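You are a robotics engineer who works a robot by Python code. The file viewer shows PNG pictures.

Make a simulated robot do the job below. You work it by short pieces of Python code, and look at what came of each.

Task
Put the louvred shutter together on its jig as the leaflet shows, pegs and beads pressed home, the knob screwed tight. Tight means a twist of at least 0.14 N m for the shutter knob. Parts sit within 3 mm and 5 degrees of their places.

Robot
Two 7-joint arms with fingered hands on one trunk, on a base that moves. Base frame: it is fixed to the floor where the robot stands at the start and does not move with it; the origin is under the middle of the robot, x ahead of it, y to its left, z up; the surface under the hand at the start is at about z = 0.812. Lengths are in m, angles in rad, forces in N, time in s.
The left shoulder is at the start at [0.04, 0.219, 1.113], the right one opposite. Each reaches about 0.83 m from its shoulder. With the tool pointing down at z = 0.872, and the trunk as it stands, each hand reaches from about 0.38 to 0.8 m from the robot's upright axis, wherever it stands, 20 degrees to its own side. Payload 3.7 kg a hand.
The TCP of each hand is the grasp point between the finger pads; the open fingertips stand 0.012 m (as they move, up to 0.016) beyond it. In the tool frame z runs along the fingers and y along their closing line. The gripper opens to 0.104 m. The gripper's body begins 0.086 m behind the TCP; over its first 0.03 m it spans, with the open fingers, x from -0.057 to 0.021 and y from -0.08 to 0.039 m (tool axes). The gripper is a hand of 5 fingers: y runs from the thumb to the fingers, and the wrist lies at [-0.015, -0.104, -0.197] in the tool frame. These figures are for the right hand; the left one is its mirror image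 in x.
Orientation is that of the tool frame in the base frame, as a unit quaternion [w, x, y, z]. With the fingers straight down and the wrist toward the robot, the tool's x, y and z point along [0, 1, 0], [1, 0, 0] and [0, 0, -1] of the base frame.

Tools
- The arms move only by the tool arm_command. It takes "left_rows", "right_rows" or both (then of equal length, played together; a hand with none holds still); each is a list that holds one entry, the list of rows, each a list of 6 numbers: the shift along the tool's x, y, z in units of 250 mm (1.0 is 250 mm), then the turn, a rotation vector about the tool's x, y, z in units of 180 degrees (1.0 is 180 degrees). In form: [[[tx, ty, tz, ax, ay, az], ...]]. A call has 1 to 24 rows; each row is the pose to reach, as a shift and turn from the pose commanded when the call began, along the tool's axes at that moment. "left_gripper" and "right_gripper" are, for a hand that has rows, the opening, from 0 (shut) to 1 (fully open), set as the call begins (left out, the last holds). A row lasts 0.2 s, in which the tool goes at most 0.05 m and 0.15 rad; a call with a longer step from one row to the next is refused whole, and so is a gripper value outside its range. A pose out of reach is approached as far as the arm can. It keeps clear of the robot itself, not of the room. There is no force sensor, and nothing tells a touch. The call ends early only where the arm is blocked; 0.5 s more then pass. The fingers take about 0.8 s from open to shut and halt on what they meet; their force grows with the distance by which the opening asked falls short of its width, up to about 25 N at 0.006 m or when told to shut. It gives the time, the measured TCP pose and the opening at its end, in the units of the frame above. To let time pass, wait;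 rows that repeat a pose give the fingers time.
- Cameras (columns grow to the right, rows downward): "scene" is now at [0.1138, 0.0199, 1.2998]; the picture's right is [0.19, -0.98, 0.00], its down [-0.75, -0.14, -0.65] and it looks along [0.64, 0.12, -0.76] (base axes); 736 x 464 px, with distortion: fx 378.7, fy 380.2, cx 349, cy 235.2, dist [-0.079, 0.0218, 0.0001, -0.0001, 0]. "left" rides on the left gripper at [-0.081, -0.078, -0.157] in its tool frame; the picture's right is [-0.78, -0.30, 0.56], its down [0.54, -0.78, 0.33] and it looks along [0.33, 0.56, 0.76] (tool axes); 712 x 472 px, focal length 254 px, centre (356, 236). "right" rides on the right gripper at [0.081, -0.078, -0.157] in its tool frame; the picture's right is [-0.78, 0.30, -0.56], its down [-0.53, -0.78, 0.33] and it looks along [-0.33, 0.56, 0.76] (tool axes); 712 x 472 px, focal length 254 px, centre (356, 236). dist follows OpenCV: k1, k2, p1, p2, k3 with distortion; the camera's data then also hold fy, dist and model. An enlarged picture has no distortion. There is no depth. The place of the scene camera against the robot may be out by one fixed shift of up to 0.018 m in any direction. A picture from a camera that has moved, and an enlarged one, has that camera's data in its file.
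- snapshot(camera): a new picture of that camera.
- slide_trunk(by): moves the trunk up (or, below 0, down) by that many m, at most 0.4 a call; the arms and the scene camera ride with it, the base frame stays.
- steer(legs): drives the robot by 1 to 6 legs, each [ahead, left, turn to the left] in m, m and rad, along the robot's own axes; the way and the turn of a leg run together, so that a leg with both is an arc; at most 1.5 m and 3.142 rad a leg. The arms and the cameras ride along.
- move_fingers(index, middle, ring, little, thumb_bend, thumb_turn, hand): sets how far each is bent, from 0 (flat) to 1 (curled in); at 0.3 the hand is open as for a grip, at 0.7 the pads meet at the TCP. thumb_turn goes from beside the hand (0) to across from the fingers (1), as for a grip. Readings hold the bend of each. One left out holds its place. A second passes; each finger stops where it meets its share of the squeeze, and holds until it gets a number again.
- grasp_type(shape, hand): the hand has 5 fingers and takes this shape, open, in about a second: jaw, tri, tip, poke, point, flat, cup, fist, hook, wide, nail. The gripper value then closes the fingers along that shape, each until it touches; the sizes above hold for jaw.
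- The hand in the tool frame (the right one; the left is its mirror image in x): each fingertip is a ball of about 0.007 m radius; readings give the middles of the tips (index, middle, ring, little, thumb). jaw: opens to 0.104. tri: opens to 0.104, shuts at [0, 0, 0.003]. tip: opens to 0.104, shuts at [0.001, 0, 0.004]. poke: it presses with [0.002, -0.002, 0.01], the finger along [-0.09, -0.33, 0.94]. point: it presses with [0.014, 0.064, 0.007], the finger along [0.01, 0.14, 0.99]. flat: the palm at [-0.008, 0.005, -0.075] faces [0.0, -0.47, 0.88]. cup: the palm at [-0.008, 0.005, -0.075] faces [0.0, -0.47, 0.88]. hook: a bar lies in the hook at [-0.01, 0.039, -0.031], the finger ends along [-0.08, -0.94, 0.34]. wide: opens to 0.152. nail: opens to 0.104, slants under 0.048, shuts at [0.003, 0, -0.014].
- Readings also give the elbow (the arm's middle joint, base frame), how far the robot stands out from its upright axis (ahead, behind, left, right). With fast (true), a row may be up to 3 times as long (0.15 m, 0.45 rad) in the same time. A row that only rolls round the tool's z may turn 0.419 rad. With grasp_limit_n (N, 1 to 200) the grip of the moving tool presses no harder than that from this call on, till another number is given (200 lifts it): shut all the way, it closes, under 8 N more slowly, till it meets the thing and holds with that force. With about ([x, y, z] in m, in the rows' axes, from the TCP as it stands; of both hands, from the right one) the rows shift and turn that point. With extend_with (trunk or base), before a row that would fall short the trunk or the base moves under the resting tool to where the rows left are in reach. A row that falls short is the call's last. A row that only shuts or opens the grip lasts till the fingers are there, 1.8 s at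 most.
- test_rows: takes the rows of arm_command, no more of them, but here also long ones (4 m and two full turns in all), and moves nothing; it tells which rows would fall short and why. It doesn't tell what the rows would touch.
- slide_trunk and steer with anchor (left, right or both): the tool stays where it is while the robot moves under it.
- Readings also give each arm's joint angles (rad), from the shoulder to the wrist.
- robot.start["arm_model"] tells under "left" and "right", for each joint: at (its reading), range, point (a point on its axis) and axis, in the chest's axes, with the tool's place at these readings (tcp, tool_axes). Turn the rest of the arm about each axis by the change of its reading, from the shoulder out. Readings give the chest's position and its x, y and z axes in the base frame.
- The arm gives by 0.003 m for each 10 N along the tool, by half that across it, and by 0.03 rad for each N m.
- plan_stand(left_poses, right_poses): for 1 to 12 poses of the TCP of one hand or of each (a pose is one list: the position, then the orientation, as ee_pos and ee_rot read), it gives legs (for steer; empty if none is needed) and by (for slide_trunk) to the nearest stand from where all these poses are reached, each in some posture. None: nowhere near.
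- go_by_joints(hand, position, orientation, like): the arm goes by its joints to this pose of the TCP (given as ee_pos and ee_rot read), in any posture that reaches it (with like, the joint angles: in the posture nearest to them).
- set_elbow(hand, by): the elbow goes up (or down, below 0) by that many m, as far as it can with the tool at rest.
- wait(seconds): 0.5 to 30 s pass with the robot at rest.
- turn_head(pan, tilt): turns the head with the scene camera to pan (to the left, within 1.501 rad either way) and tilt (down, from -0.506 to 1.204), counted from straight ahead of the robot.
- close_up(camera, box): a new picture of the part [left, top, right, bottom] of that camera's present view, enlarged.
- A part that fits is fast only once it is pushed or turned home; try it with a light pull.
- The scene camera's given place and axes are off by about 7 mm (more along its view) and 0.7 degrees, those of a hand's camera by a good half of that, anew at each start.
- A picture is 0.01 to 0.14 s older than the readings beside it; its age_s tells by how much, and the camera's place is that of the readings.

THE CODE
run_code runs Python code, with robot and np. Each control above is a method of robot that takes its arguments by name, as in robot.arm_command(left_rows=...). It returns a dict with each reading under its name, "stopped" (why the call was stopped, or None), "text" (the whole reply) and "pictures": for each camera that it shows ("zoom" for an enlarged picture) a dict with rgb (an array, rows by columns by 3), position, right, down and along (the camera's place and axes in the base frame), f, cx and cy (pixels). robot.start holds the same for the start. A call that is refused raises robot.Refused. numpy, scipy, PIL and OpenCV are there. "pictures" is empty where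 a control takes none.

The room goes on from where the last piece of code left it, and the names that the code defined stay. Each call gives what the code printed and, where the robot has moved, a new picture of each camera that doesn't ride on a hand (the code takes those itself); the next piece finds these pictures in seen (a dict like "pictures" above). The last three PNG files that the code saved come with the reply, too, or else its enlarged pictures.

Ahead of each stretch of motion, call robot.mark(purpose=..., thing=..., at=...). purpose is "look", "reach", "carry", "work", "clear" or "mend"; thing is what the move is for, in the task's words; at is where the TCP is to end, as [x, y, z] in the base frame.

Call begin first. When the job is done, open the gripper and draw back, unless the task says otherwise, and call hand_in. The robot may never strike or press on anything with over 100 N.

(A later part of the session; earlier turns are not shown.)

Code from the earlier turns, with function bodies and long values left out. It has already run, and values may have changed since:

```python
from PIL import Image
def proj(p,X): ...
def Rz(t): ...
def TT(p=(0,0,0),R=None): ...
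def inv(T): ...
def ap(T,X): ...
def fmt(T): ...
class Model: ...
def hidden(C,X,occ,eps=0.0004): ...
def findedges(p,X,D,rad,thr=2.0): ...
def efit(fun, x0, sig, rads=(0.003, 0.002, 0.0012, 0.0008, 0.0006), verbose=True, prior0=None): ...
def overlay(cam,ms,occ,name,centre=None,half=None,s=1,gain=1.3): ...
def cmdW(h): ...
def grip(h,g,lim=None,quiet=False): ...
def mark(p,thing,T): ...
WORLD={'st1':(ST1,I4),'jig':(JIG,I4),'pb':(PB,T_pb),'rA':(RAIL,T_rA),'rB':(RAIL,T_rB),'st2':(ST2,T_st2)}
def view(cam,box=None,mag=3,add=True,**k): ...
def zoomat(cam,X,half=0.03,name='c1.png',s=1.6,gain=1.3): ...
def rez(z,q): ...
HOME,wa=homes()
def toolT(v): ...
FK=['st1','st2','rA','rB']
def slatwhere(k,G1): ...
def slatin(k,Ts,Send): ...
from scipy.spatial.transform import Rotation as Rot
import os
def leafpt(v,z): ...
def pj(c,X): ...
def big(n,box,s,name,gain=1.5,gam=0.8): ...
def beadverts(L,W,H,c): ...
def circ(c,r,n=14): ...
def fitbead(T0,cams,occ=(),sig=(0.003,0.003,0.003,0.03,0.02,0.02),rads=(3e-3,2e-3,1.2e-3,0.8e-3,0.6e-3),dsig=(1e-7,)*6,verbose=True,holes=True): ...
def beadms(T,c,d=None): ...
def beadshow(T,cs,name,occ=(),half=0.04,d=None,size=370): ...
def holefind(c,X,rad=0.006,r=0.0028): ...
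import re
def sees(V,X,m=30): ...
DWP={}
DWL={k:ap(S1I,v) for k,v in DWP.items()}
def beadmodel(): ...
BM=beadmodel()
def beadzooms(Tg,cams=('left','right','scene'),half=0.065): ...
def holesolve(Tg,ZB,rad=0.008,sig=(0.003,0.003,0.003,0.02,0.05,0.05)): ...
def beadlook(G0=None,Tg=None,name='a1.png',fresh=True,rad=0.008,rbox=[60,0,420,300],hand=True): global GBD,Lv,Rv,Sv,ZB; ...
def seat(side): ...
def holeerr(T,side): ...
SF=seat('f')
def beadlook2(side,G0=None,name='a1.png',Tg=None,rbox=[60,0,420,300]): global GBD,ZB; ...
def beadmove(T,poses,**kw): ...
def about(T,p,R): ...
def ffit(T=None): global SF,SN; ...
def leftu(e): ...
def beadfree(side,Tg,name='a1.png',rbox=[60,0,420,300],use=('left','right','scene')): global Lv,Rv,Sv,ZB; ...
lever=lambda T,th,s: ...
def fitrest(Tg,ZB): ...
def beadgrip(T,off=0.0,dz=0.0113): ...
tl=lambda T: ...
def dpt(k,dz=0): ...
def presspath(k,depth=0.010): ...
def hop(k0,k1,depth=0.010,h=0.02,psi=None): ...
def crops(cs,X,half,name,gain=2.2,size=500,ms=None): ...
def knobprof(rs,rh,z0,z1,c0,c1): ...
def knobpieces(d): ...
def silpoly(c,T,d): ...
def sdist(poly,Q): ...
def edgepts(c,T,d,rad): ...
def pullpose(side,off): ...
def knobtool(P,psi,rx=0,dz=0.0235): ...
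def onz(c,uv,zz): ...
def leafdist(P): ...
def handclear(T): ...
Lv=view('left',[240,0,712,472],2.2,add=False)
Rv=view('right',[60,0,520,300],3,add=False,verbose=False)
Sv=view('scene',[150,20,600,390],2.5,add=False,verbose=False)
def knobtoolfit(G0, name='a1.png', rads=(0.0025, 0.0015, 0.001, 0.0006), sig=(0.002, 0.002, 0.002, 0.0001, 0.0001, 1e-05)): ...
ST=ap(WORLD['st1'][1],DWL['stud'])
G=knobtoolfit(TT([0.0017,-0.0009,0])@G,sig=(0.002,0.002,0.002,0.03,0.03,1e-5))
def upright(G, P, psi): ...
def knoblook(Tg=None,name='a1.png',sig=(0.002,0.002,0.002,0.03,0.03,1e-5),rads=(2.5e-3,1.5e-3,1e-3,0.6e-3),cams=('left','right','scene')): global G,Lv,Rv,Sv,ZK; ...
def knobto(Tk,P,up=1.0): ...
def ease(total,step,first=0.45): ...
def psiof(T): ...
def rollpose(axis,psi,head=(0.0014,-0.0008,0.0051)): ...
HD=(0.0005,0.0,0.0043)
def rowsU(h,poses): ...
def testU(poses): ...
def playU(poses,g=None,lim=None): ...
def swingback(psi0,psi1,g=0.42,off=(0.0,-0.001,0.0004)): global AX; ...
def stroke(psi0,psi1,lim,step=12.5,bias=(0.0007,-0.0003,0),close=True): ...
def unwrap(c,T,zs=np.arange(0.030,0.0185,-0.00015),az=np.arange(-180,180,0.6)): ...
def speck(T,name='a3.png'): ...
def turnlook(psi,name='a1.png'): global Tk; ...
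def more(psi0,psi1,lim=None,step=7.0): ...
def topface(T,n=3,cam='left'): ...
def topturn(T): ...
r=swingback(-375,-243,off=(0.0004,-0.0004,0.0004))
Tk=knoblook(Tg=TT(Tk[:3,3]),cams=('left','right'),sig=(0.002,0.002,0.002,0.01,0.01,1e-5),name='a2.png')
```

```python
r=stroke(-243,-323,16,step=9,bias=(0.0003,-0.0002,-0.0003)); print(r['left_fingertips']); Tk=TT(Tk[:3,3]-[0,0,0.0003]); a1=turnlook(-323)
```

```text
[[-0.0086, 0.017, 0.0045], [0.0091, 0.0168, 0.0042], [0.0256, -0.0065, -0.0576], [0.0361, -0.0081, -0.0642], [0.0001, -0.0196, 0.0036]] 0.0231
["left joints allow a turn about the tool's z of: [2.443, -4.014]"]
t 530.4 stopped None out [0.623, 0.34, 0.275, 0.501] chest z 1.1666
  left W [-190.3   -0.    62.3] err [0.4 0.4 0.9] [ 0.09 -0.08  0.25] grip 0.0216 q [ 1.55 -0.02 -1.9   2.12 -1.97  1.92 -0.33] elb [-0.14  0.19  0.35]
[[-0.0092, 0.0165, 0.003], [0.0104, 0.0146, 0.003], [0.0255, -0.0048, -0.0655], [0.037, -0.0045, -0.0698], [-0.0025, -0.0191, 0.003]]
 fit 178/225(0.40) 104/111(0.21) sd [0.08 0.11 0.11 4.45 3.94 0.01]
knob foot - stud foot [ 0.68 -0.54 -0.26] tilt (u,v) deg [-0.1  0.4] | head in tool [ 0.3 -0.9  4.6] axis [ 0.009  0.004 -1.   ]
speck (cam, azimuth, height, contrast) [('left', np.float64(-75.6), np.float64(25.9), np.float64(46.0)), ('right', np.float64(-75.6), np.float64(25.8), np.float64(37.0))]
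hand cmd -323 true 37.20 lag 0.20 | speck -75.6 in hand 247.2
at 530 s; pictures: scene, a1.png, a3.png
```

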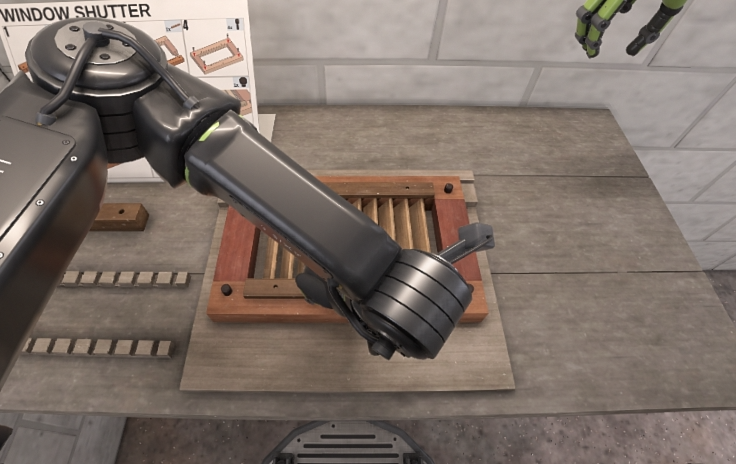

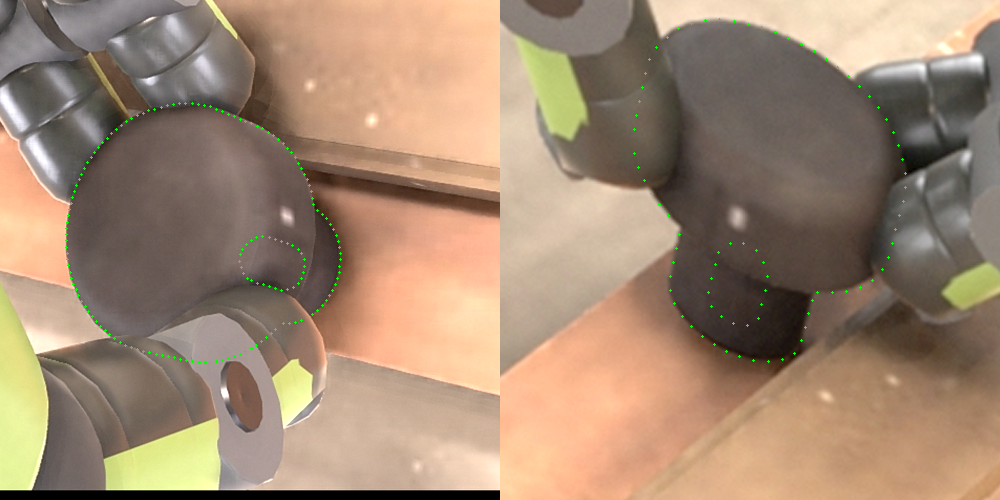

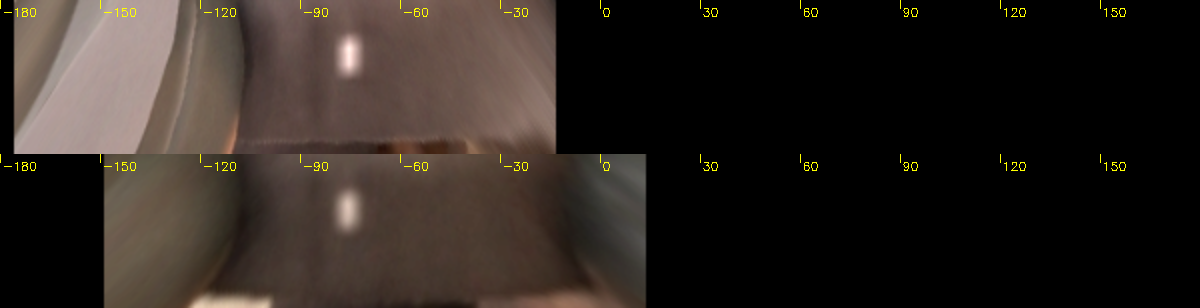

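```python
AX=ap(cmdW('left'),HD); r=more(-323,-338,step=4.5); print(r['left_fingertips']); a2=turnlook(-338)
```

```text
["left joints allow a turn about the tool's z of: [2.269, -4.189]"]
t 531.6 stopped None out [0.623, 0.34, 0.278, 0.501] chest z 1.167
  left W [-189.6   -2.5   62.5] err [ 1.1 -2.   1.2] [-0.17 -0.03  0.45] grip 0.0208 q [ 1.66 -0.01 -1.99  2.22 -2.07  1.76 -0.47] elb [-0.14  0.2   0.37]
[[-0.009, 0.0148, 0.0037], [0.0094, 0.0163, 0.0043], [0.0255, -0.0048, -0.0655], [0.037, -0.0045, -0.0698], [-0.0019, -0.0192, 0.0032]]
 fit 165/222(0.47) 109/119(0.25) sd [0.09 0.1  0.09 4.27 4.23 0.01]
knob foot - stud foot [ 0.6  -0.43 -0.43] tilt (u,v) deg [-0.1  0.3] | head in tool [ 1.7 -0.7  4.9] axis [ 0.004  0.002 -1.   ]
speck (cam, azimuth, height, contrast) [('left', np.float64(-84.6), np.float64(25.9), np.float64(49.3)), ('right', np.float64(-85.2), np.float64(26.1), np.float64(35.2))]
hand cmd -338 true 22.44 lag 0.44 | speck -84.6 in hand 253.0
at 532 s; pictures: scene, a1.png, a3.png
```

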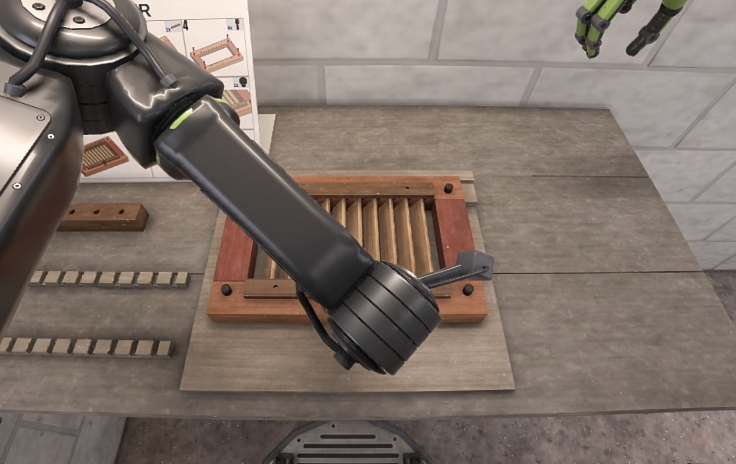

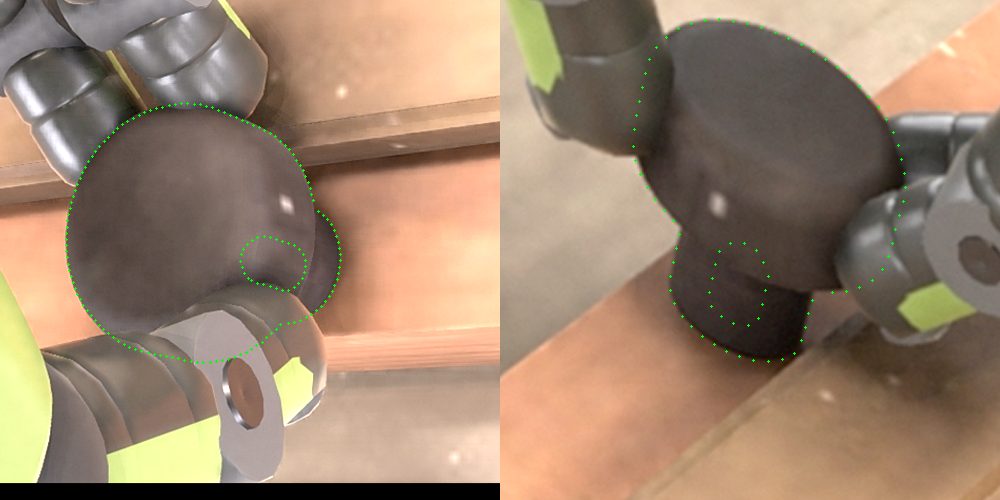

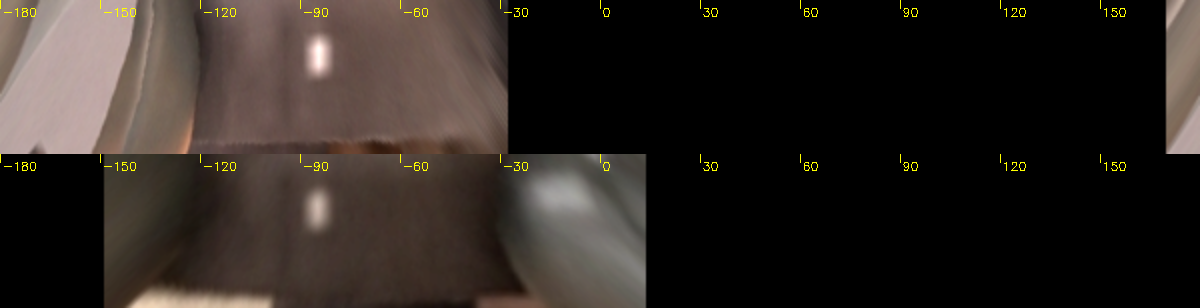

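```python
AX=ap(cmdW('left'),HD); r=more(-338,-353,step=4.5); print(r['left_fingertips'],r['left_bend']); a3=turnlook(-353)
```

```text
["left joints allow a turn about the tool's z of: [1.92, -4.538]"]
t 533.1 stopped None out [0.622, 0.34, 0.293, 0.501] chest z 1.1679
  left W [-192.3    1.5   62.9] err [-1.4  2.   1.6] [ 0.39 -0.12 -0.18] grip 0.0196 q [ 1.71  0.04 -2.05  2.31 -2.21  1.63 -0.66] elb [-0.14  0.22  0.39]
[[-0.0092, 0.0171, 0.003], [0.0077, 0.0143, 0.0026], [0.0255, -0.0048, -0.0655], [0.037, -0.0045, -0.0698], [0.0082, -0.015, 0.0016]] [0.63, 0.66, 1.0, 1.0, 0.62, 1.0]
 fit 210/255(0.52) 116/129(0.27) sd [0.08 0.1  0.08 4.04 3.76 0.01]
knob foot - stud foot [ 0.38 -2.08 -0.47] tilt (u,v) deg [0.2 0.2] | head in tool [-4.  -1.2  4.8] axis [ 0.011  0.007 -1.   ]
speck (cam, azimuth, height, contrast) [('left', np.float64(-84.0), np.float64(25.8), np.float64(51.3)), ('right', np.float64(-84.6), np.float64(25.9), np.float64(35.9))]
hand cmd -353 true 6.84 lag -0.16 | speck -84.0 in hand 269.2
at 533 s; pictures: scene, a1.png, a3.png
```

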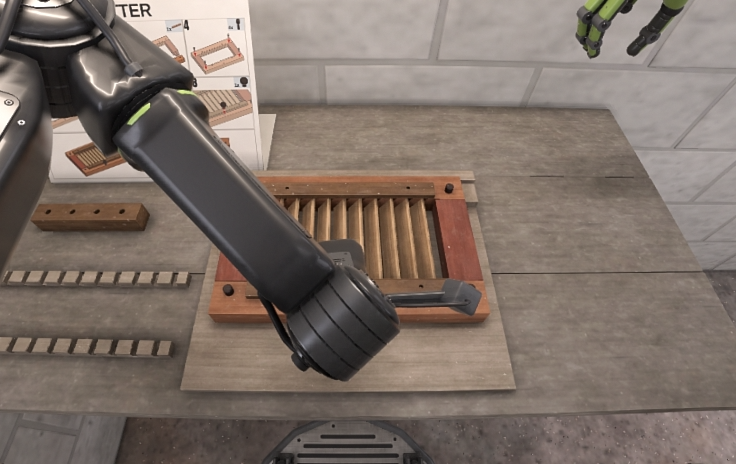

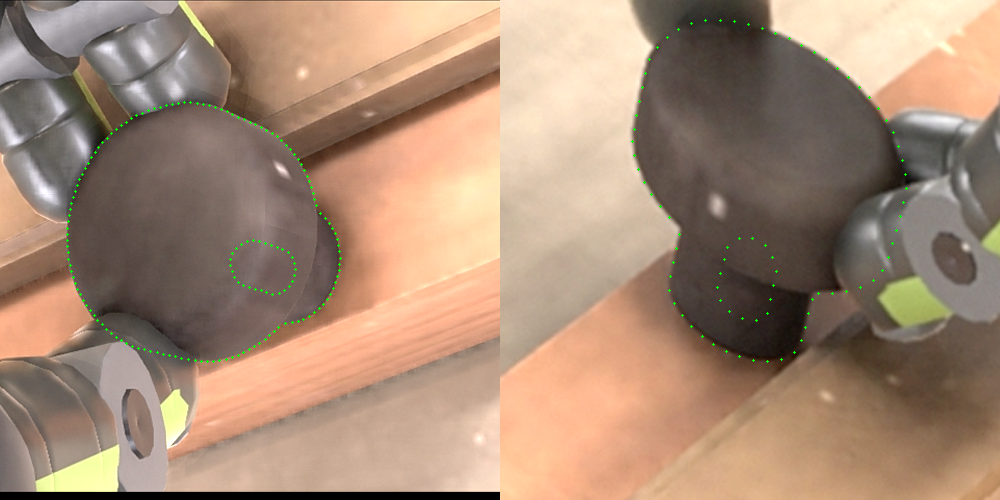

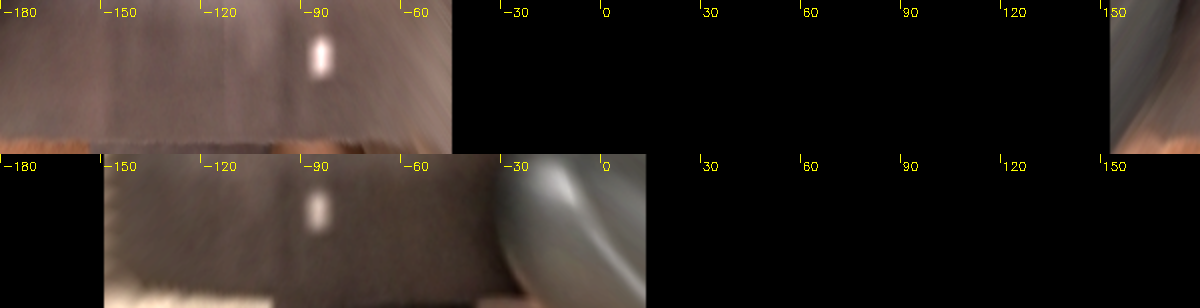

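```python
KM=Model(); KM.P=np.zeros((0,3)); KM.D=np.zeros((0,3)); KM.boxes=[(np.array([-0.016,-0.016,0]),np.array([0.016,0.016,0.032]))]
def moveall(dx,dy,dyaw=0):
    global HOME
    c0=np.array([-0.075,0,0]); D=TT(c0+[dx,dy,0],Rz(dyaw))@TT(-c0)
    for k in list(WORLD):
        if k in FK or k[0]=='h' or k in ('bf','bn','kn'): WORLD[k]=(WORLD[k][0],D@WORLD[k][1])
    HOME=[D@T for T in HOME]
def framefit2(rads=(2.5e-3,1.5e-3,0.8e-3,0.6e-3),cams=('left','right','scene')):
    global Lv,Rv,Sv,SF,SN
    use=['jig']
    Lv=view('left',[240,40,712,472],2.2,add=False,use=use,verbose=False); Rv=view('right',[60,0,420,300],3,add=False,use=use,verbose=False); Sv=view('scene',[150,130,560,420],2.5,add=False,use=use,verbose=False); VV={'left':Lv,'right':Rv,'scene':Sv}
    c0=np.array([-0.075,0,0]); D=lambda y:TT(c0+[y[0],y[1],0],Rz(y[2]))@TT(-c0); mvb=lambda k:k in FK or k[0]=='h' or k in ('bf','bn','kn')
    def fit(cs): return efit(lambda y:[(c,[(WORLD[k][0],D(y)@WORLD[k][1]) for k in FK],[(m,D(y)@T) if mvb(k) else (m,T) for k,(m,T) in WORLD.items()]) for c in cs],[0,0,0],[0.003,0.003,0.01],rads=rads,verbose=False)[0]
    for cm in cams: x=fit([VV[cm]]); print(' ',cm,(x[:2]*1000).round(2),np.degrees(x[2]).round(2))
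    x=fit([VV[c] for c in cams]); moveall(*x); SF=seat('f'); SN=seat('n'); print('stile 1',fmt(WORLD['st1'][1]),'stile 2',fmt(WORLD['st2'][1]))
WORLD['kn']=(KM,TT(ST)); moveall(0.0004,-0.002); framefit2(); framefit2(rads=(1e-3,0.6e-3))
```

```text
left [-0.41  1.24] -0.01
  right [0.25 0.45] -0.16
  scene [-0.21  1.37] 0.01
stile 1 mm [-1.36  0.4   0.74] deg [ 0.   -0.2   0.09] stile 2 mm [-151.95    0.3     0.19] deg [-0.05 -0.11  0.02]
  left [-0.1   0.03] -0.02
  right [ 0.09 -0.31] -0.01
  scene [0.05 0.15] 0.0
stile 1 mm [-1.36  0.41  0.74] deg [ 0.   -0.2   0.09] stile 2 mm [-151.95    0.3     0.19] deg [-0.05 -0.11  0.02]
at 533 s; pictures: 6276_zoom.png, 6277_zoom.png, 6278_zoom.png
```

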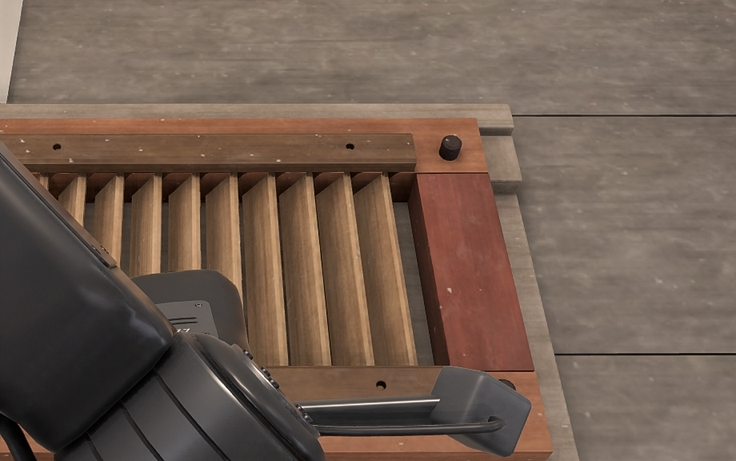

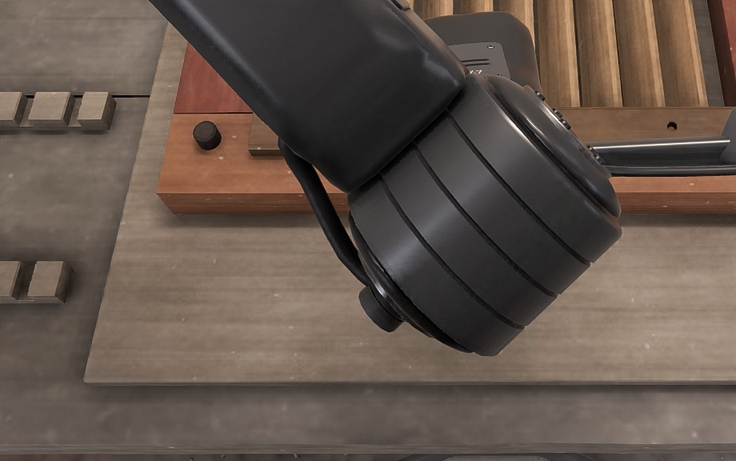

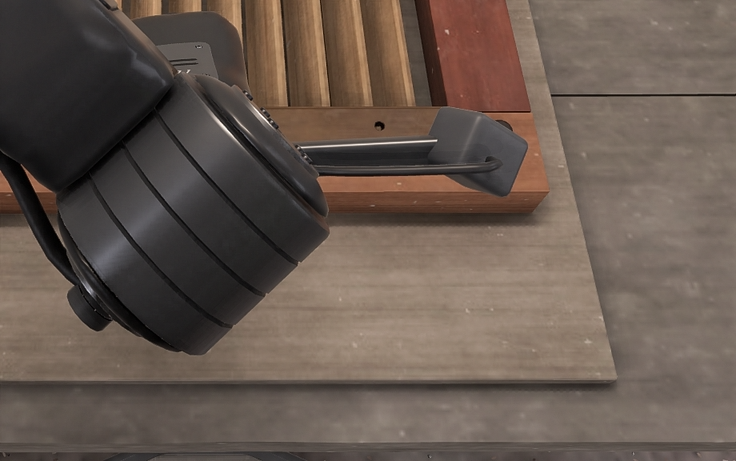

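```python
ST=ap(WORLD['st1'][1],DWL['stud']); WORLD.pop('kn',None); print(ST)
C=cmdW('left'); AX=ST+[0.0003,-0.0002,0.0235-0.0004]+np.array([0.0002,-0.0004,0.0002])
mark('mend','shutter knob',rollpose(AX,-345,HD))
r=playU([C,rollpose(AX,-350,HD),rollpose(AX,-345,HD)],g=0.40); print(r['left_fingertips']); Tk=TT(ST+[0.0003,-0.0004,-0.0004]); a4=turnlook(-345)
```

```text
[-0.1922  0.0001  0.034 ]
["left joints allow a turn about the tool's z of: [2.094, -4.363]"]
t 535.0 stopped None out [0.623, 0.34, 0.279, 0.501] chest z 1.1675
  left W [-191.3   -2.3   62.8] err [ 0.2 -1.2  1.2] [0.24 0.07 0.22] grip 0.0418 q [ 1.68  0.   -2.02  2.26 -2.13  1.71 -0.56] elb [-0.14  0.2   0.38]
[[-0.0087, 0.0273, 0.0035], [0.008, 0.0276, 0.004], [0.0259, -0.0068, -0.0557], [0.0366, -0.0078, -0.0624], [0.0007, -0.0292, 0.0025]]
 fit 232/263(0.50) 137/137(0.19) sd [0.07 0.1  0.08 3.96 3.51 0.01]
knob foot - stud foot [ 0.3  -2.48 -0.47] tilt (u,v) deg [0.1 0.4] | head in tool [-1.9 -0.4  4.9] axis [ 0.013  0.004 -1.   ]
speck (cam, azimuth, height, contrast) [('left', np.float64(-84.0), np.float64(25.9), np.float64(50.3)), ('right', np.float64(-84.6), np.float64(26.1), np.float64(32.6))]
hand cmd -345 true 15.14 lag 0.14 | speck -84.0 in hand 260.9
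at 535 s; pictures: scene, a1.png, a3.png
```

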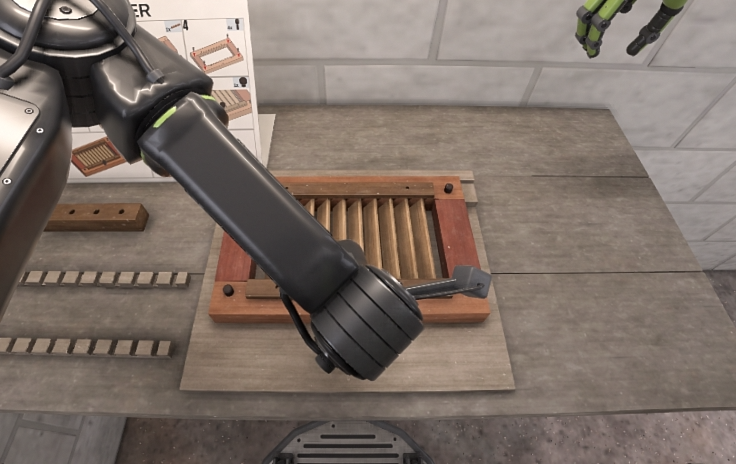

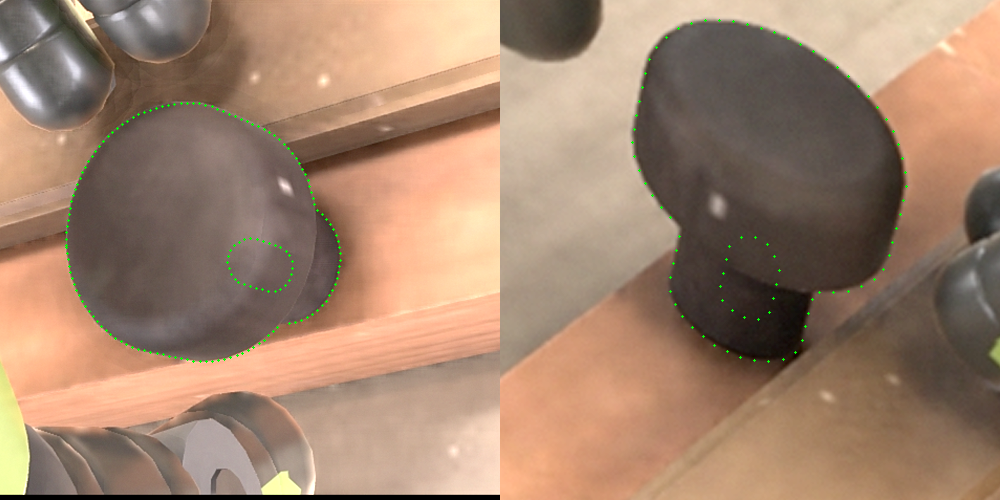

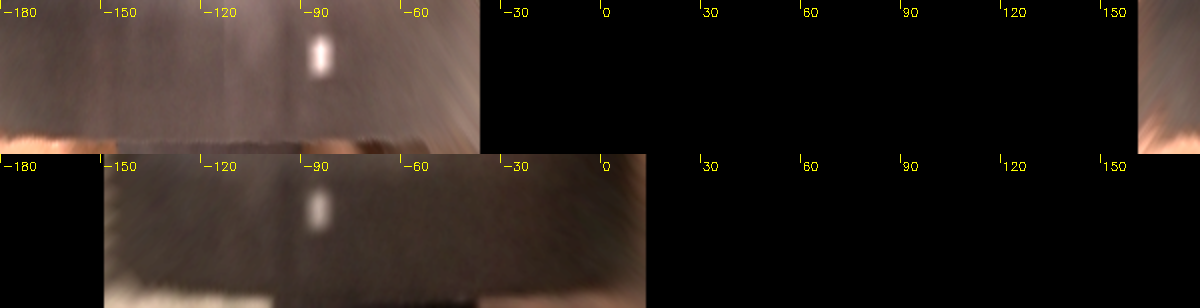

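```python
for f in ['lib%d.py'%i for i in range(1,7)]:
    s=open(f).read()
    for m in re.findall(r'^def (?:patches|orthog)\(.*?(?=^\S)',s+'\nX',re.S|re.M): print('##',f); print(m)
Sv=view('scene',[150,130,560,420],2.5,add=False,use=['jig']); Rv=view('right',[60,0,420,300],3,add=False,use=['jig'])
ims=[]; al=list(WORLD.values())
for V_,X in ((Sv,[0.03,-0.19,0.02]),(Sv,[-0.18,0.18,0.03]),(Sv,[-0.18,-0.18,0.03]),(Rv,[0.03,-0.19,0.02]),(Rv,[-0.18,-0.18,0.03]),(Sv,[0.03,0.19,0.02])):
    z=rez(zoomat(V_['cam'],X,0.02,None),V_); hp=int(0.04*z['f']/np.linalg.norm(np.array(X)-z['position'])); overlay(z,[WORLD[k] for k in FK+['jig']],al,'tmp.png',np.array(X),(hp,hp),250/hp,gain=1.3); ims.append(np.array(Image.open('tmp.png').convert('RGB').resize((490,490))))
os.remove('tmp.png'); Image.fromarray(np.vstack([np.hstack(ims[:3]),np.hstack(ims[3:])])).save('a1.png')
```

```text
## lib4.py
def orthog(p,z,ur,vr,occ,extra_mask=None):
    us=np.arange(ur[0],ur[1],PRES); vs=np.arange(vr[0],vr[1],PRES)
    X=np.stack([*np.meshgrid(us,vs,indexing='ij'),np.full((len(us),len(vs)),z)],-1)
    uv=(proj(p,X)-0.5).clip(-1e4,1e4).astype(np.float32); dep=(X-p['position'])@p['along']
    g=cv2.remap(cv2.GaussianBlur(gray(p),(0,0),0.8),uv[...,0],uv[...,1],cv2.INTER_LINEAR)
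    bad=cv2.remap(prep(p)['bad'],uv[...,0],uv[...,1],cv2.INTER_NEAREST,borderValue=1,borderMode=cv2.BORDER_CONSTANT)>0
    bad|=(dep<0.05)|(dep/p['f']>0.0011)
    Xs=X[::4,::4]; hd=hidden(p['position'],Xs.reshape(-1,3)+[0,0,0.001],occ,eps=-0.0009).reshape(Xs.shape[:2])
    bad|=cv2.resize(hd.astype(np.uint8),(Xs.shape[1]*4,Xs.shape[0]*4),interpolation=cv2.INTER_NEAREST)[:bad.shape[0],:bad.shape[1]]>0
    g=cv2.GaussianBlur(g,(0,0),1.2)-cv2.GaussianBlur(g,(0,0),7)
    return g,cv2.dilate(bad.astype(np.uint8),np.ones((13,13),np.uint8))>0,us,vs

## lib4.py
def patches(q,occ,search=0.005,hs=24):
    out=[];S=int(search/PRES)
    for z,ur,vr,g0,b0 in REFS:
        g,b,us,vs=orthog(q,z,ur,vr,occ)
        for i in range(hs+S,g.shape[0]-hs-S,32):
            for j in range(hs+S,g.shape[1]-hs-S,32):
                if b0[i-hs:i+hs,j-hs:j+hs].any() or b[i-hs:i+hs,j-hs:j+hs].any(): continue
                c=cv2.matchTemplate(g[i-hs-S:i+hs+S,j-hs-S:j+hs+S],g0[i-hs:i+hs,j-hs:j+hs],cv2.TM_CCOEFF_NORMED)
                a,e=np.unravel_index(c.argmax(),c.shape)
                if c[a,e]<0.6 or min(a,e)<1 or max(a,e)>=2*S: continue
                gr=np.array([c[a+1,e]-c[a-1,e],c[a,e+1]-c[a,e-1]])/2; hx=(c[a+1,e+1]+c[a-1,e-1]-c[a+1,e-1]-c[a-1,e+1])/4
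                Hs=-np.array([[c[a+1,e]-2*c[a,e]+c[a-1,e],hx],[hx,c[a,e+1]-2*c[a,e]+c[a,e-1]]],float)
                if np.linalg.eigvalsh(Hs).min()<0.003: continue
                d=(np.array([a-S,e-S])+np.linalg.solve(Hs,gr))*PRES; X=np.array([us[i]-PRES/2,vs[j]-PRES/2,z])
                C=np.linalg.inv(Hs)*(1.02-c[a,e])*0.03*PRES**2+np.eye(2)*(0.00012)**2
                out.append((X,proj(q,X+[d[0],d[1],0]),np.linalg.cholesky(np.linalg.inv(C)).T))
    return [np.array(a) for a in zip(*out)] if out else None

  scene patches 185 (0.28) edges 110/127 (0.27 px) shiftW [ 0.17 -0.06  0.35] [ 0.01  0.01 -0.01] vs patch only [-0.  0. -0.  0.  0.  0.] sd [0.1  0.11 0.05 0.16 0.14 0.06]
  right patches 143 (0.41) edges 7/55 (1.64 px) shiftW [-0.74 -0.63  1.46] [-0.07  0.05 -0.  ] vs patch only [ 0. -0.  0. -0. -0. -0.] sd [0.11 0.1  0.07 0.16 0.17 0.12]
at 535 s; pictures: a1.png
```

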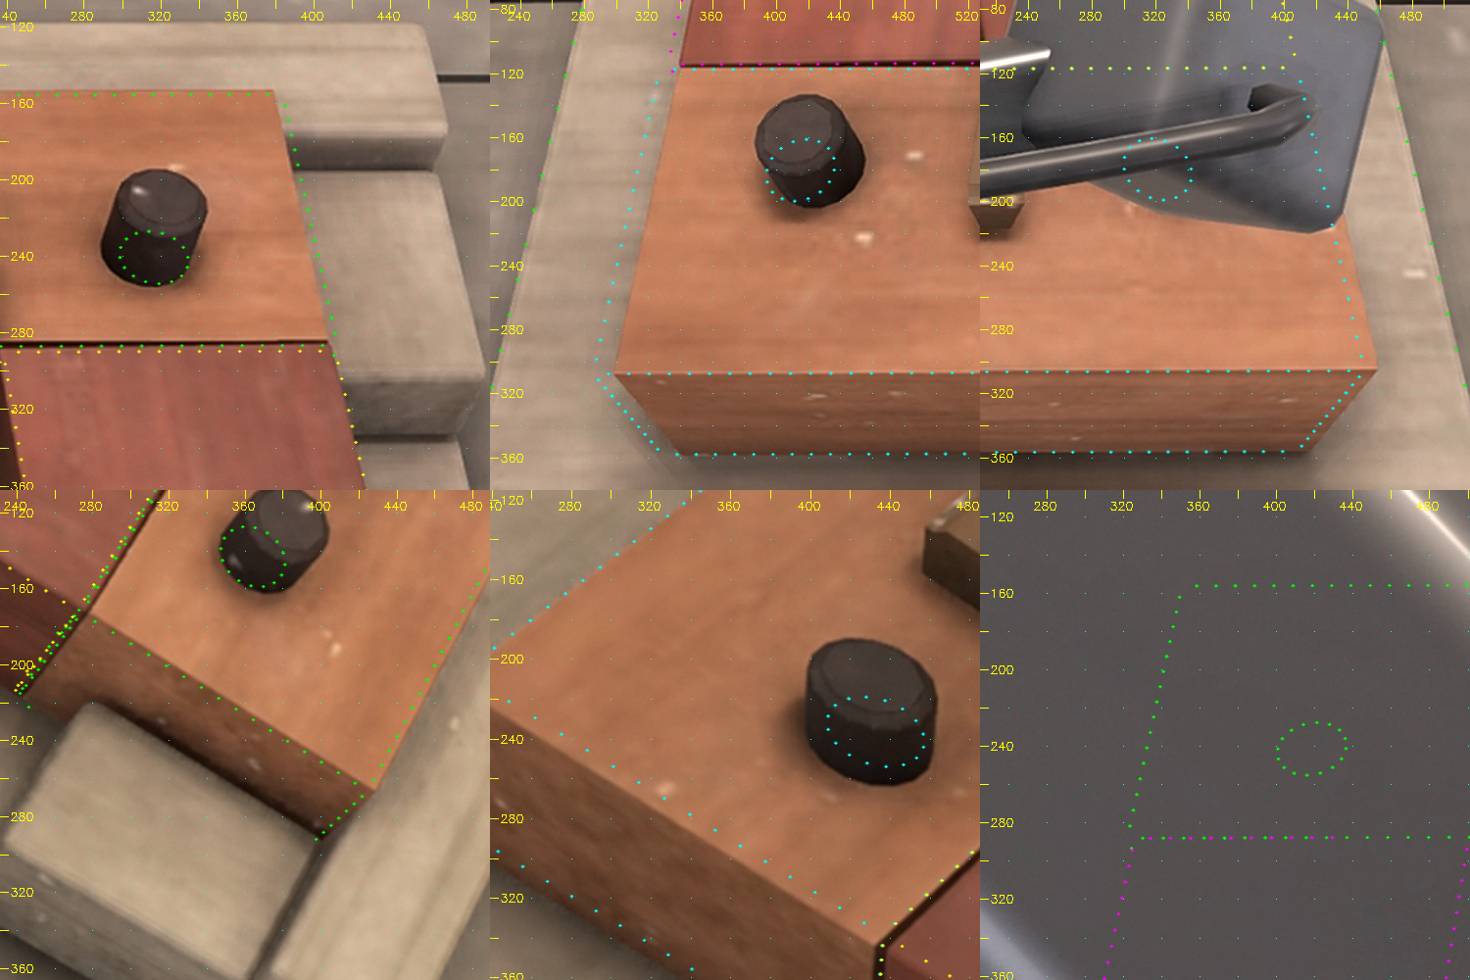

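```python
def members(show=True,upd=True,extra=()):
    global Lv,Rv,Sv
    use=['jig']; Rv=view('right',[60,0,420,300],3,add=False,use=use,verbose=False); Sv=view('scene',[150,130,560,420],2.5,add=False,use=use,verbose=False); cs=[Rv,Sv]+list(extra)
    al=list(WORLD.values()); out={}
    for k in FK:
        m,T0=WORLD[k]; c0=ap(T0,m.P).mean(0); D=lambda y:TT(c0+[y[0],y[1],0],Rz(y[2]))@TT(-c0); best_=None
        for y0 in ([0,0,0],[0,-0.002,0],[0,0.002,0]) if k[0]=='s' else ([0,0,0],[0,-0.001,0.017],[0,0.001,-0.017]):
            x,_=efit(lambda y:[(c,[(m,D(y)@T0)],[(mm,D(y)@TT_) if mm is m and TT_ is T0 else (mm,TT_) for mm,TT_ in al]) for c in cs],y0,[0.004,0.004,0.03],rads=(1.2e-3,0.8e-3,0.6e-3),verbose=False,prior0=np.zeros(3))
            T=D(x)@T0; sc=0
            for c in cs:
                X=ap(T,m.P); Dd=m.D@T[:3,:3].T; ok,q,n,w=findedges(c,X,Dd,2.5); ok&=~hidden(c['position'],X,[(mm,T) if TT_ is T0 else (mm,TT_) for mm,TT_ in al]); d=np.abs(((proj(c,X)-q)*n).sum(1)); sc+=(w*ok*np.exp(-0.5*(d/0.7)**2)).sum()
            if best_ is None or sc>best_[0]: best_=(sc,T,x)
        out[k]=best_[1]; print(k,'score %.0f'%best_[0],'moved',(best_[2][:2]*1000).round(2),'%.2f deg'%np.degrees(best_[2][2]),'->',fmt(best_[1]))
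    if upd:
        for k in FK:
            Dk=out[k]@inv(WORLD[k][1]); WORLD[k]=(WORLD[k][0],out[k])
            if k=='st1': WORLD['bf']=(BM,Dk@WORLD['bf'][1])
            if k=='st2': WORLD['bn']=(BM,Dk@WORLD['bn'][1])
    return out
print({k:fmt(WORLD[k][1]) for k in FK}); o=members(); print('knob',(Tk[:3,3]*1000).round(2))
```

```text
{'st1': 'mm [-1.36  0.41  0.74] deg [ 0.   -0.2   0.09]', 'st2': 'mm [-151.95    0.3     0.19] deg [-0.05 -0.11  0.02]', 'rA': 'mm [ -76.93 -170.42    0.3 ] deg [0.06 0.07 0.14]', 'rB': 'mm [-76.41 170.28   0.35] deg [  -0.12    0.04 -179.84]'}
st1 score 543 moved [1.15 0.4 ] -0.02 deg -> mm [-0.21  0.81  0.74] deg [ 0.   -0.2   0.07]
st2 score 410 moved [-0.   -2.18] 0.06 deg -> mm [-151.95   -1.86    0.19] deg [-0.05 -0.11  0.09]
rA score 310 moved [ 0.36 -0.47] 0.91 deg -> mm [ -76.57 -170.89    0.3 ] deg [0.05 0.07 1.05]
rB score 159 moved [ 0.56 -0.75] 0.75 deg -> mm [-75.85 169.53   0.35] deg [  -0.12    0.03 -179.09]
knob [-191.88   -2.42   33.56]
at 535 s; pictures: 6338_zoom.png, 6339_zoom.png, 6340_zoom.png
```

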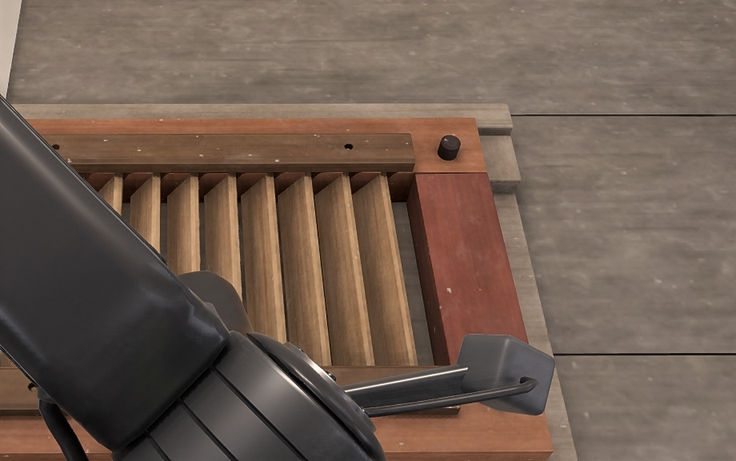

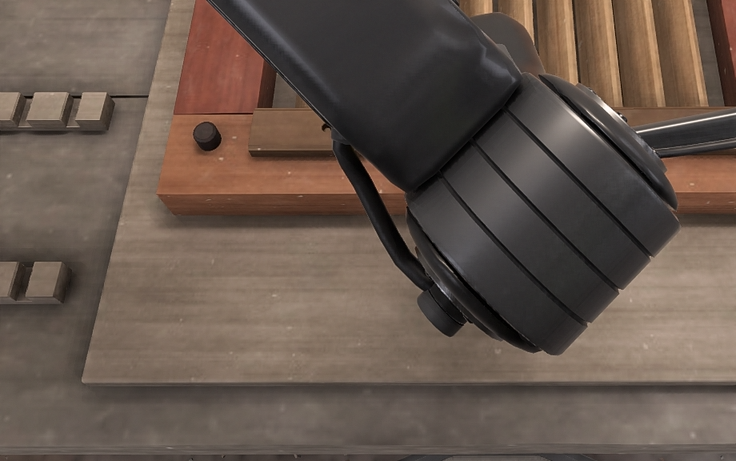

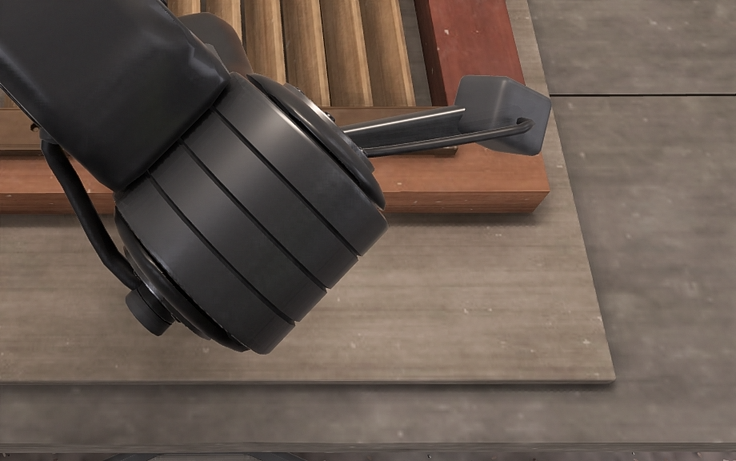

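```python
def studW(): return ap(WORLD['st2'][1],STL)
STL=ap(inv(TT(np.array([-151.48,0.88,0.19])*1e-3,Rot.from_rotvec(np.radians([-0.05,-0.11,0.01])).as_matrix())),DWP['stud']); print(STL,studW())
C=cmdW('left'); hd=ap(G,[0,0,0.0235]); AX=ap(C,hd); E=rollpose(AX,-345,HD); print(fmt(E),fmt(C))
mark('work','shutter knob',rollpose(AX,-363,HD))
r=playU([E]); r=grip('left',0.0,lim=25); print(r['left_fingertips']); a5=turnlook(-345,name=None)
r=more(-345,-363,step=4.5); print(r['left_fingertips']); a6=turnlook(-363)
```

```text
[-0.0402 -0.0003  0.0339] [-0.1922 -0.0021  0.034 ]
mm [-191.32   -3.45   61.06] deg [109.58 142.8    0.  ] mm [-191.55   -1.03   61.63] deg [109.58 142.8   -0.  ]
["left joints allow a turn about the tool's z of: [2.094, -4.363]"]
t 535.4 stopped None out [0.622, 0.34, 0.279, 0.501] chest z 1.1675
  left W [-190.7   -4.2   61.1] err [ 0.7 -0.7  0. ] [0.24 0.07 0.12] grip 0.0418 q [ 1.68  0.   -2.02  2.25 -2.13  1.7  -0.56] elb [-0.14  0.2   0.38]
["left joints allow a turn about the tool's z of: [2.094, -4.363]"]
t 536.9 stopped None out [0.622, 0.34, 0.279, 0.501] chest z 1.1675
  left W [-190.7   -4.2   61.1] err [ 0.7 -0.7  0. ] [0.24 0.07 0.12] grip 0.0229 q [ 1.68  0.   -2.02  2.25 -2.13  1.7  -0.56] elb [-0.14  0.2   0.38]
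[[-0.0081, 0.0153, 0.0041], [0.0094, 0.0156, 0.0032], [0.0242, -0.0063, -0.0556], [0.0361, -0.0081, -0.0621], [0.0007, -0.0191, 0.0034]]
 fit 182/238(0.48) 118/126(0.21) sd [0.07 0.1  0.09 4.03 3.84 0.01]
knob foot - stud foot [-0.78 -2.99 -0.43] tilt (u,v) deg [0.3 0.4] | head in tool [ 0.2 -1.   4.3] axis [ 0.013  0.008 -1.   ]
speck (cam, azimuth, height, contrast) [('left', np.float64(-84.0), np.float64(26.1), np.float64(50.9)), ('right', np.float64(-84.6), np.float64(25.9), np.float64(35.2))]
hand cmd -345 true 15.06 lag 0.06 | speck -84.0 in hand 260.9
["left joints allow a turn about the tool's z of: [1.92, -4.712]"]
t 538.4 stopped None out [0.622, 0.34, 0.303, 0.501] chest z 1.1673
  left W [-190.9   -2.3   60.8] err [ 0.6  1.2 -0.2] [0.34 0.1  0.33] grip 0.0175 q [ 1.74  0.08 -2.09  2.34 -2.3   1.53 -0.78] elb [-0.15  0.22  0.4 ]
[[-0.0081, 0.0153, 0.0041], [0.0094, 0.0135, 0.0032], [0.0246, -0.0049, -0.065], [0.0368, -0.0045, -0.0703], [-0.0049, -0.0188, 0.0047]]
 fit 175/221(0.41) 111/122(0.26) sd [0.08 0.1  0.08 4.17 4.52 0.01]
knob foot - stud foot [-0.79 -2.94 -0.5 ] tilt (u,v) deg [0.3 0.1] | head in tool [-1.1 -0.9  4.8] axis [ 0.01   0.005 -1.   ]
speck (cam, azimuth, height, contrast) [('left', np.float64(-84.0), np.float64(25.8), np.float64(51.0)), ('right', np.float64(-85.2), np.float64(25.6), np.float64(34.5))]
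hand cmd -363 true -2.72 lag 0.28 | speck -84.0 in hand 278.7
at 538 s; pictures: scene, a1.png, a3.png
```

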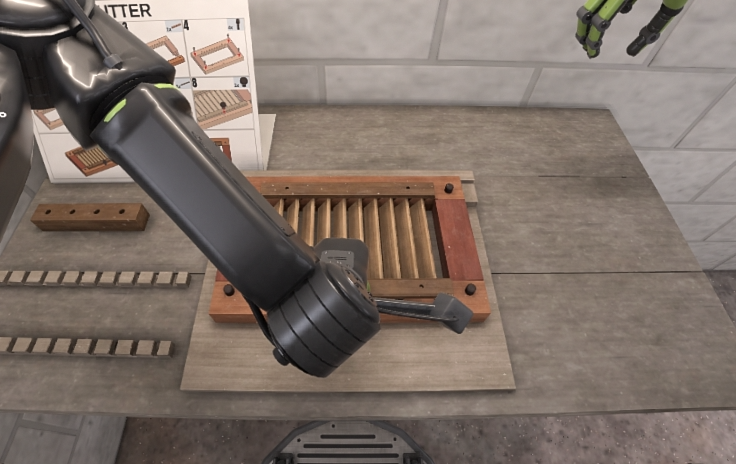

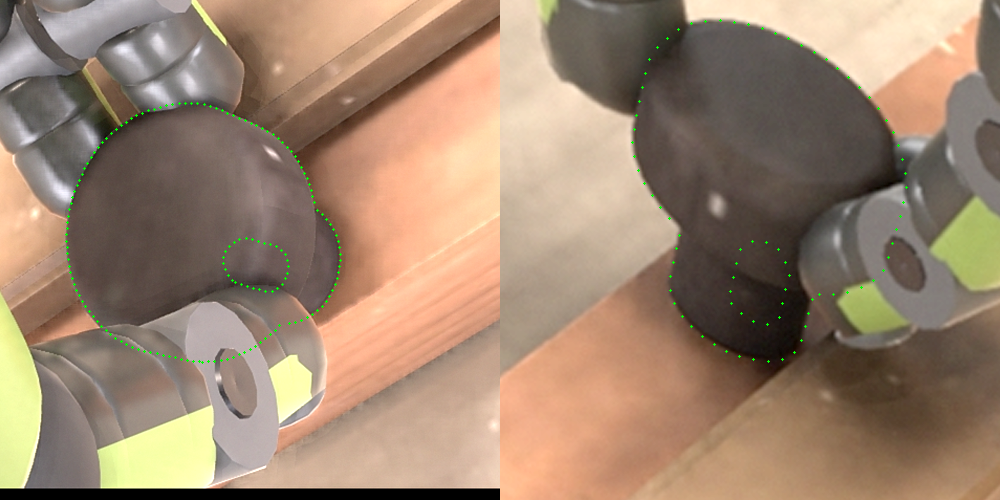

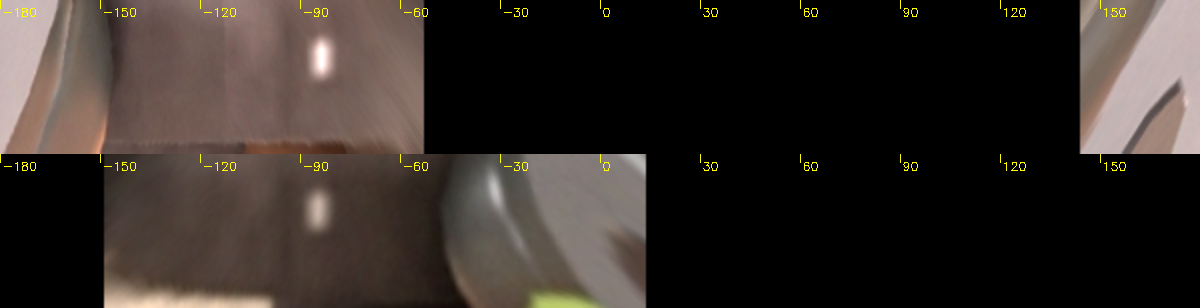

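```python
AX=ap(cmdW('left'),HD); r=more(-363,-372,step=3.5); print(r['left_fingertips'],r['left_bend']); a7=turnlook(-372)
```

```text
["left joints allow a turn about the tool's z of: [1.745, -4.887]"]
t 539.7 stopped None out [0.622, 0.341, 0.327, 0.501] chest z 1.1665
  left W [-190.7   -3.1   60.9] err [ 0.8  0.3 -0.1] [0.19 0.11 0.41] grip 0.0172 q [ 1.72  0.15 -2.09  2.37 -2.4   1.47 -0.94] elb [-0.15  0.25  0.39]
[[-0.0082, 0.0151, 0.0041], [0.0087, 0.0144, 0.0031], [0.0246, -0.0049, -0.065], [0.0368, -0.0045, -0.0703], [-0.0039, -0.0189, 0.0036]] [0.64, 0.65, 1.0, 1.0, 0.61, 0.99]
 fit 173/215(0.38) 101/105(0.22) sd [0.08 0.1  0.08 4.3  4.86 0.01]
knob foot - stud foot [-0.79 -2.93 -0.53] tilt (u,v) deg [0.2 0.2] | head in tool [-0.5 -1.2  5. ] axis [ 0.01   0.003 -1.   ]
speck (cam, azimuth, height, contrast) [('left', np.float64(-89.4), np.float64(26.1), np.float64(48.1)), ('right', np.float64(-90.6), np.float64(26.1), np.float64(36.4))]
hand cmd -372 true -11.56 lag 0.44 | speck -89.4 in hand 282.2
at 540 s; pictures: scene, a1.png, a3.png
```

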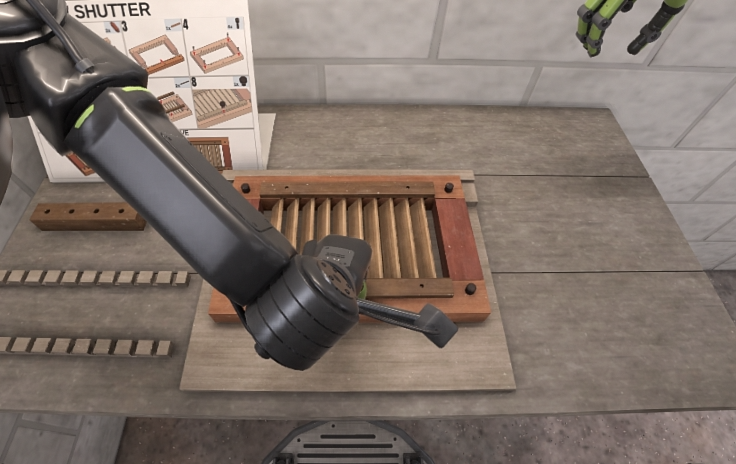

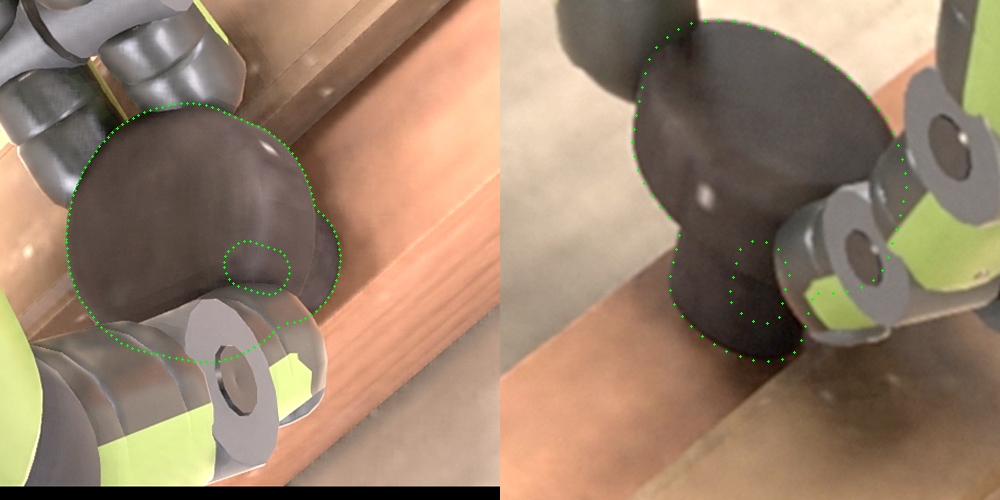

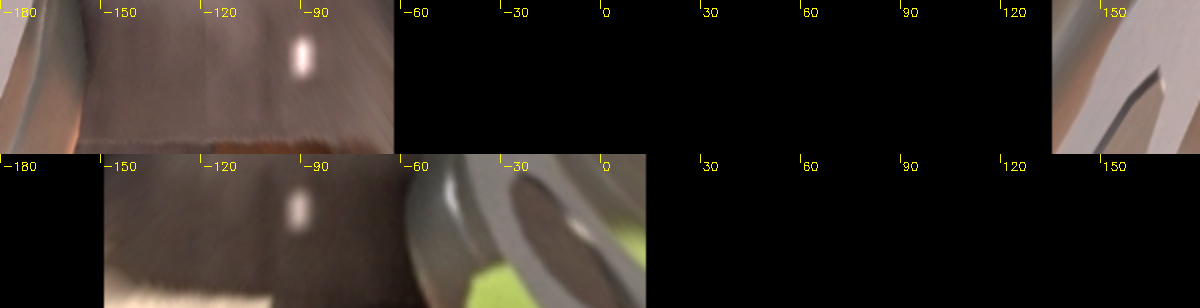

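```python
AX=ap(cmdW('left'),HD); mark('mend','frame',rollpose(AX+[0.003,0.003,0],-365,HD))
r=playU([rollpose(AX+np.array(d)*1e-3,ps,HD) for d,ps in (((0.2,0.2,0),-368),((0.8,1.2,0),-365),((1.8,2.3,0),-365),((2.8,3.0,0),-365))]); print(r['left_fingertips'])
Tk=TT(Tk[:3,3]+[0.001,0.002,0]); a8=turnlook(-365,name=None); print('knob',(Tk[:3,3]*1000).round(2)); o=members(); print('stud',studW())
```

```text
["left joints allow a turn about the tool's z of: [1.745, -4.712]"]
t 541.0 stopped None out [0.622, 0.342, 0.318, 0.501] chest z 1.1658
  left W [-190.4   -2.9   61.1] err [-1.7 -2.4  0.1] [-0.17  0.01  0.22] grip 0.0172 q [ 1.7   0.13 -2.06  2.35 -2.35  1.55 -0.85] elb [-0.15  0.24  0.39]
[[-0.0082, 0.0154, 0.0032], [0.0087, 0.0146, 0.0043], [0.0246, -0.0049, -0.065], [0.0368, -0.0045, -0.0703], [0.0011, -0.0185, 0.003]]
 fit 167/229(0.40) 110/117(0.22) sd [0.08 0.1  0.08 4.16 4.33 0.01]
knob foot - stud foot [-0.23 -1.76 -0.54] tilt (u,v) deg [0.2 0.2] | head in tool [ 0.7 -1.1  5.2] axis [ 0.     0.004 -1.   ]
speck (cam, azimuth, height, contrast) [('left', np.float64(-89.4), np.float64(26.1), np.float64(50.6)), ('right', np.float64(-90.6), np.float64(25.9), np.float64(34.3))]
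hand cmd -365 true -4.85 lag 0.15 | speck -89.4 in hand 275.4
knob [-191.27   -1.22   33.49]
st1 score 602 moved [ 0.21 -0.32] -0.05 deg -> mm [-0.01  0.51  0.74] deg [ 0.   -0.2   0.01]
st2 score 371 moved [0.52 1.14] -0.05 deg -> mm [-151.43   -0.73    0.19] deg [-0.05 -0.11  0.04]
rA score 334 moved [0.07 0.51] -0.38 deg -> mm [ -76.5  -170.37    0.3 ] deg [0.06 0.07 0.68]
rB score 128 moved [0.53 0.33] -0.28 deg -> mm [-75.32 169.86   0.35] deg [  -0.12    0.03 -179.37]
stud [-0.1917 -0.001   0.034 ]
at 541 s; pictures: scene, a3.png
```

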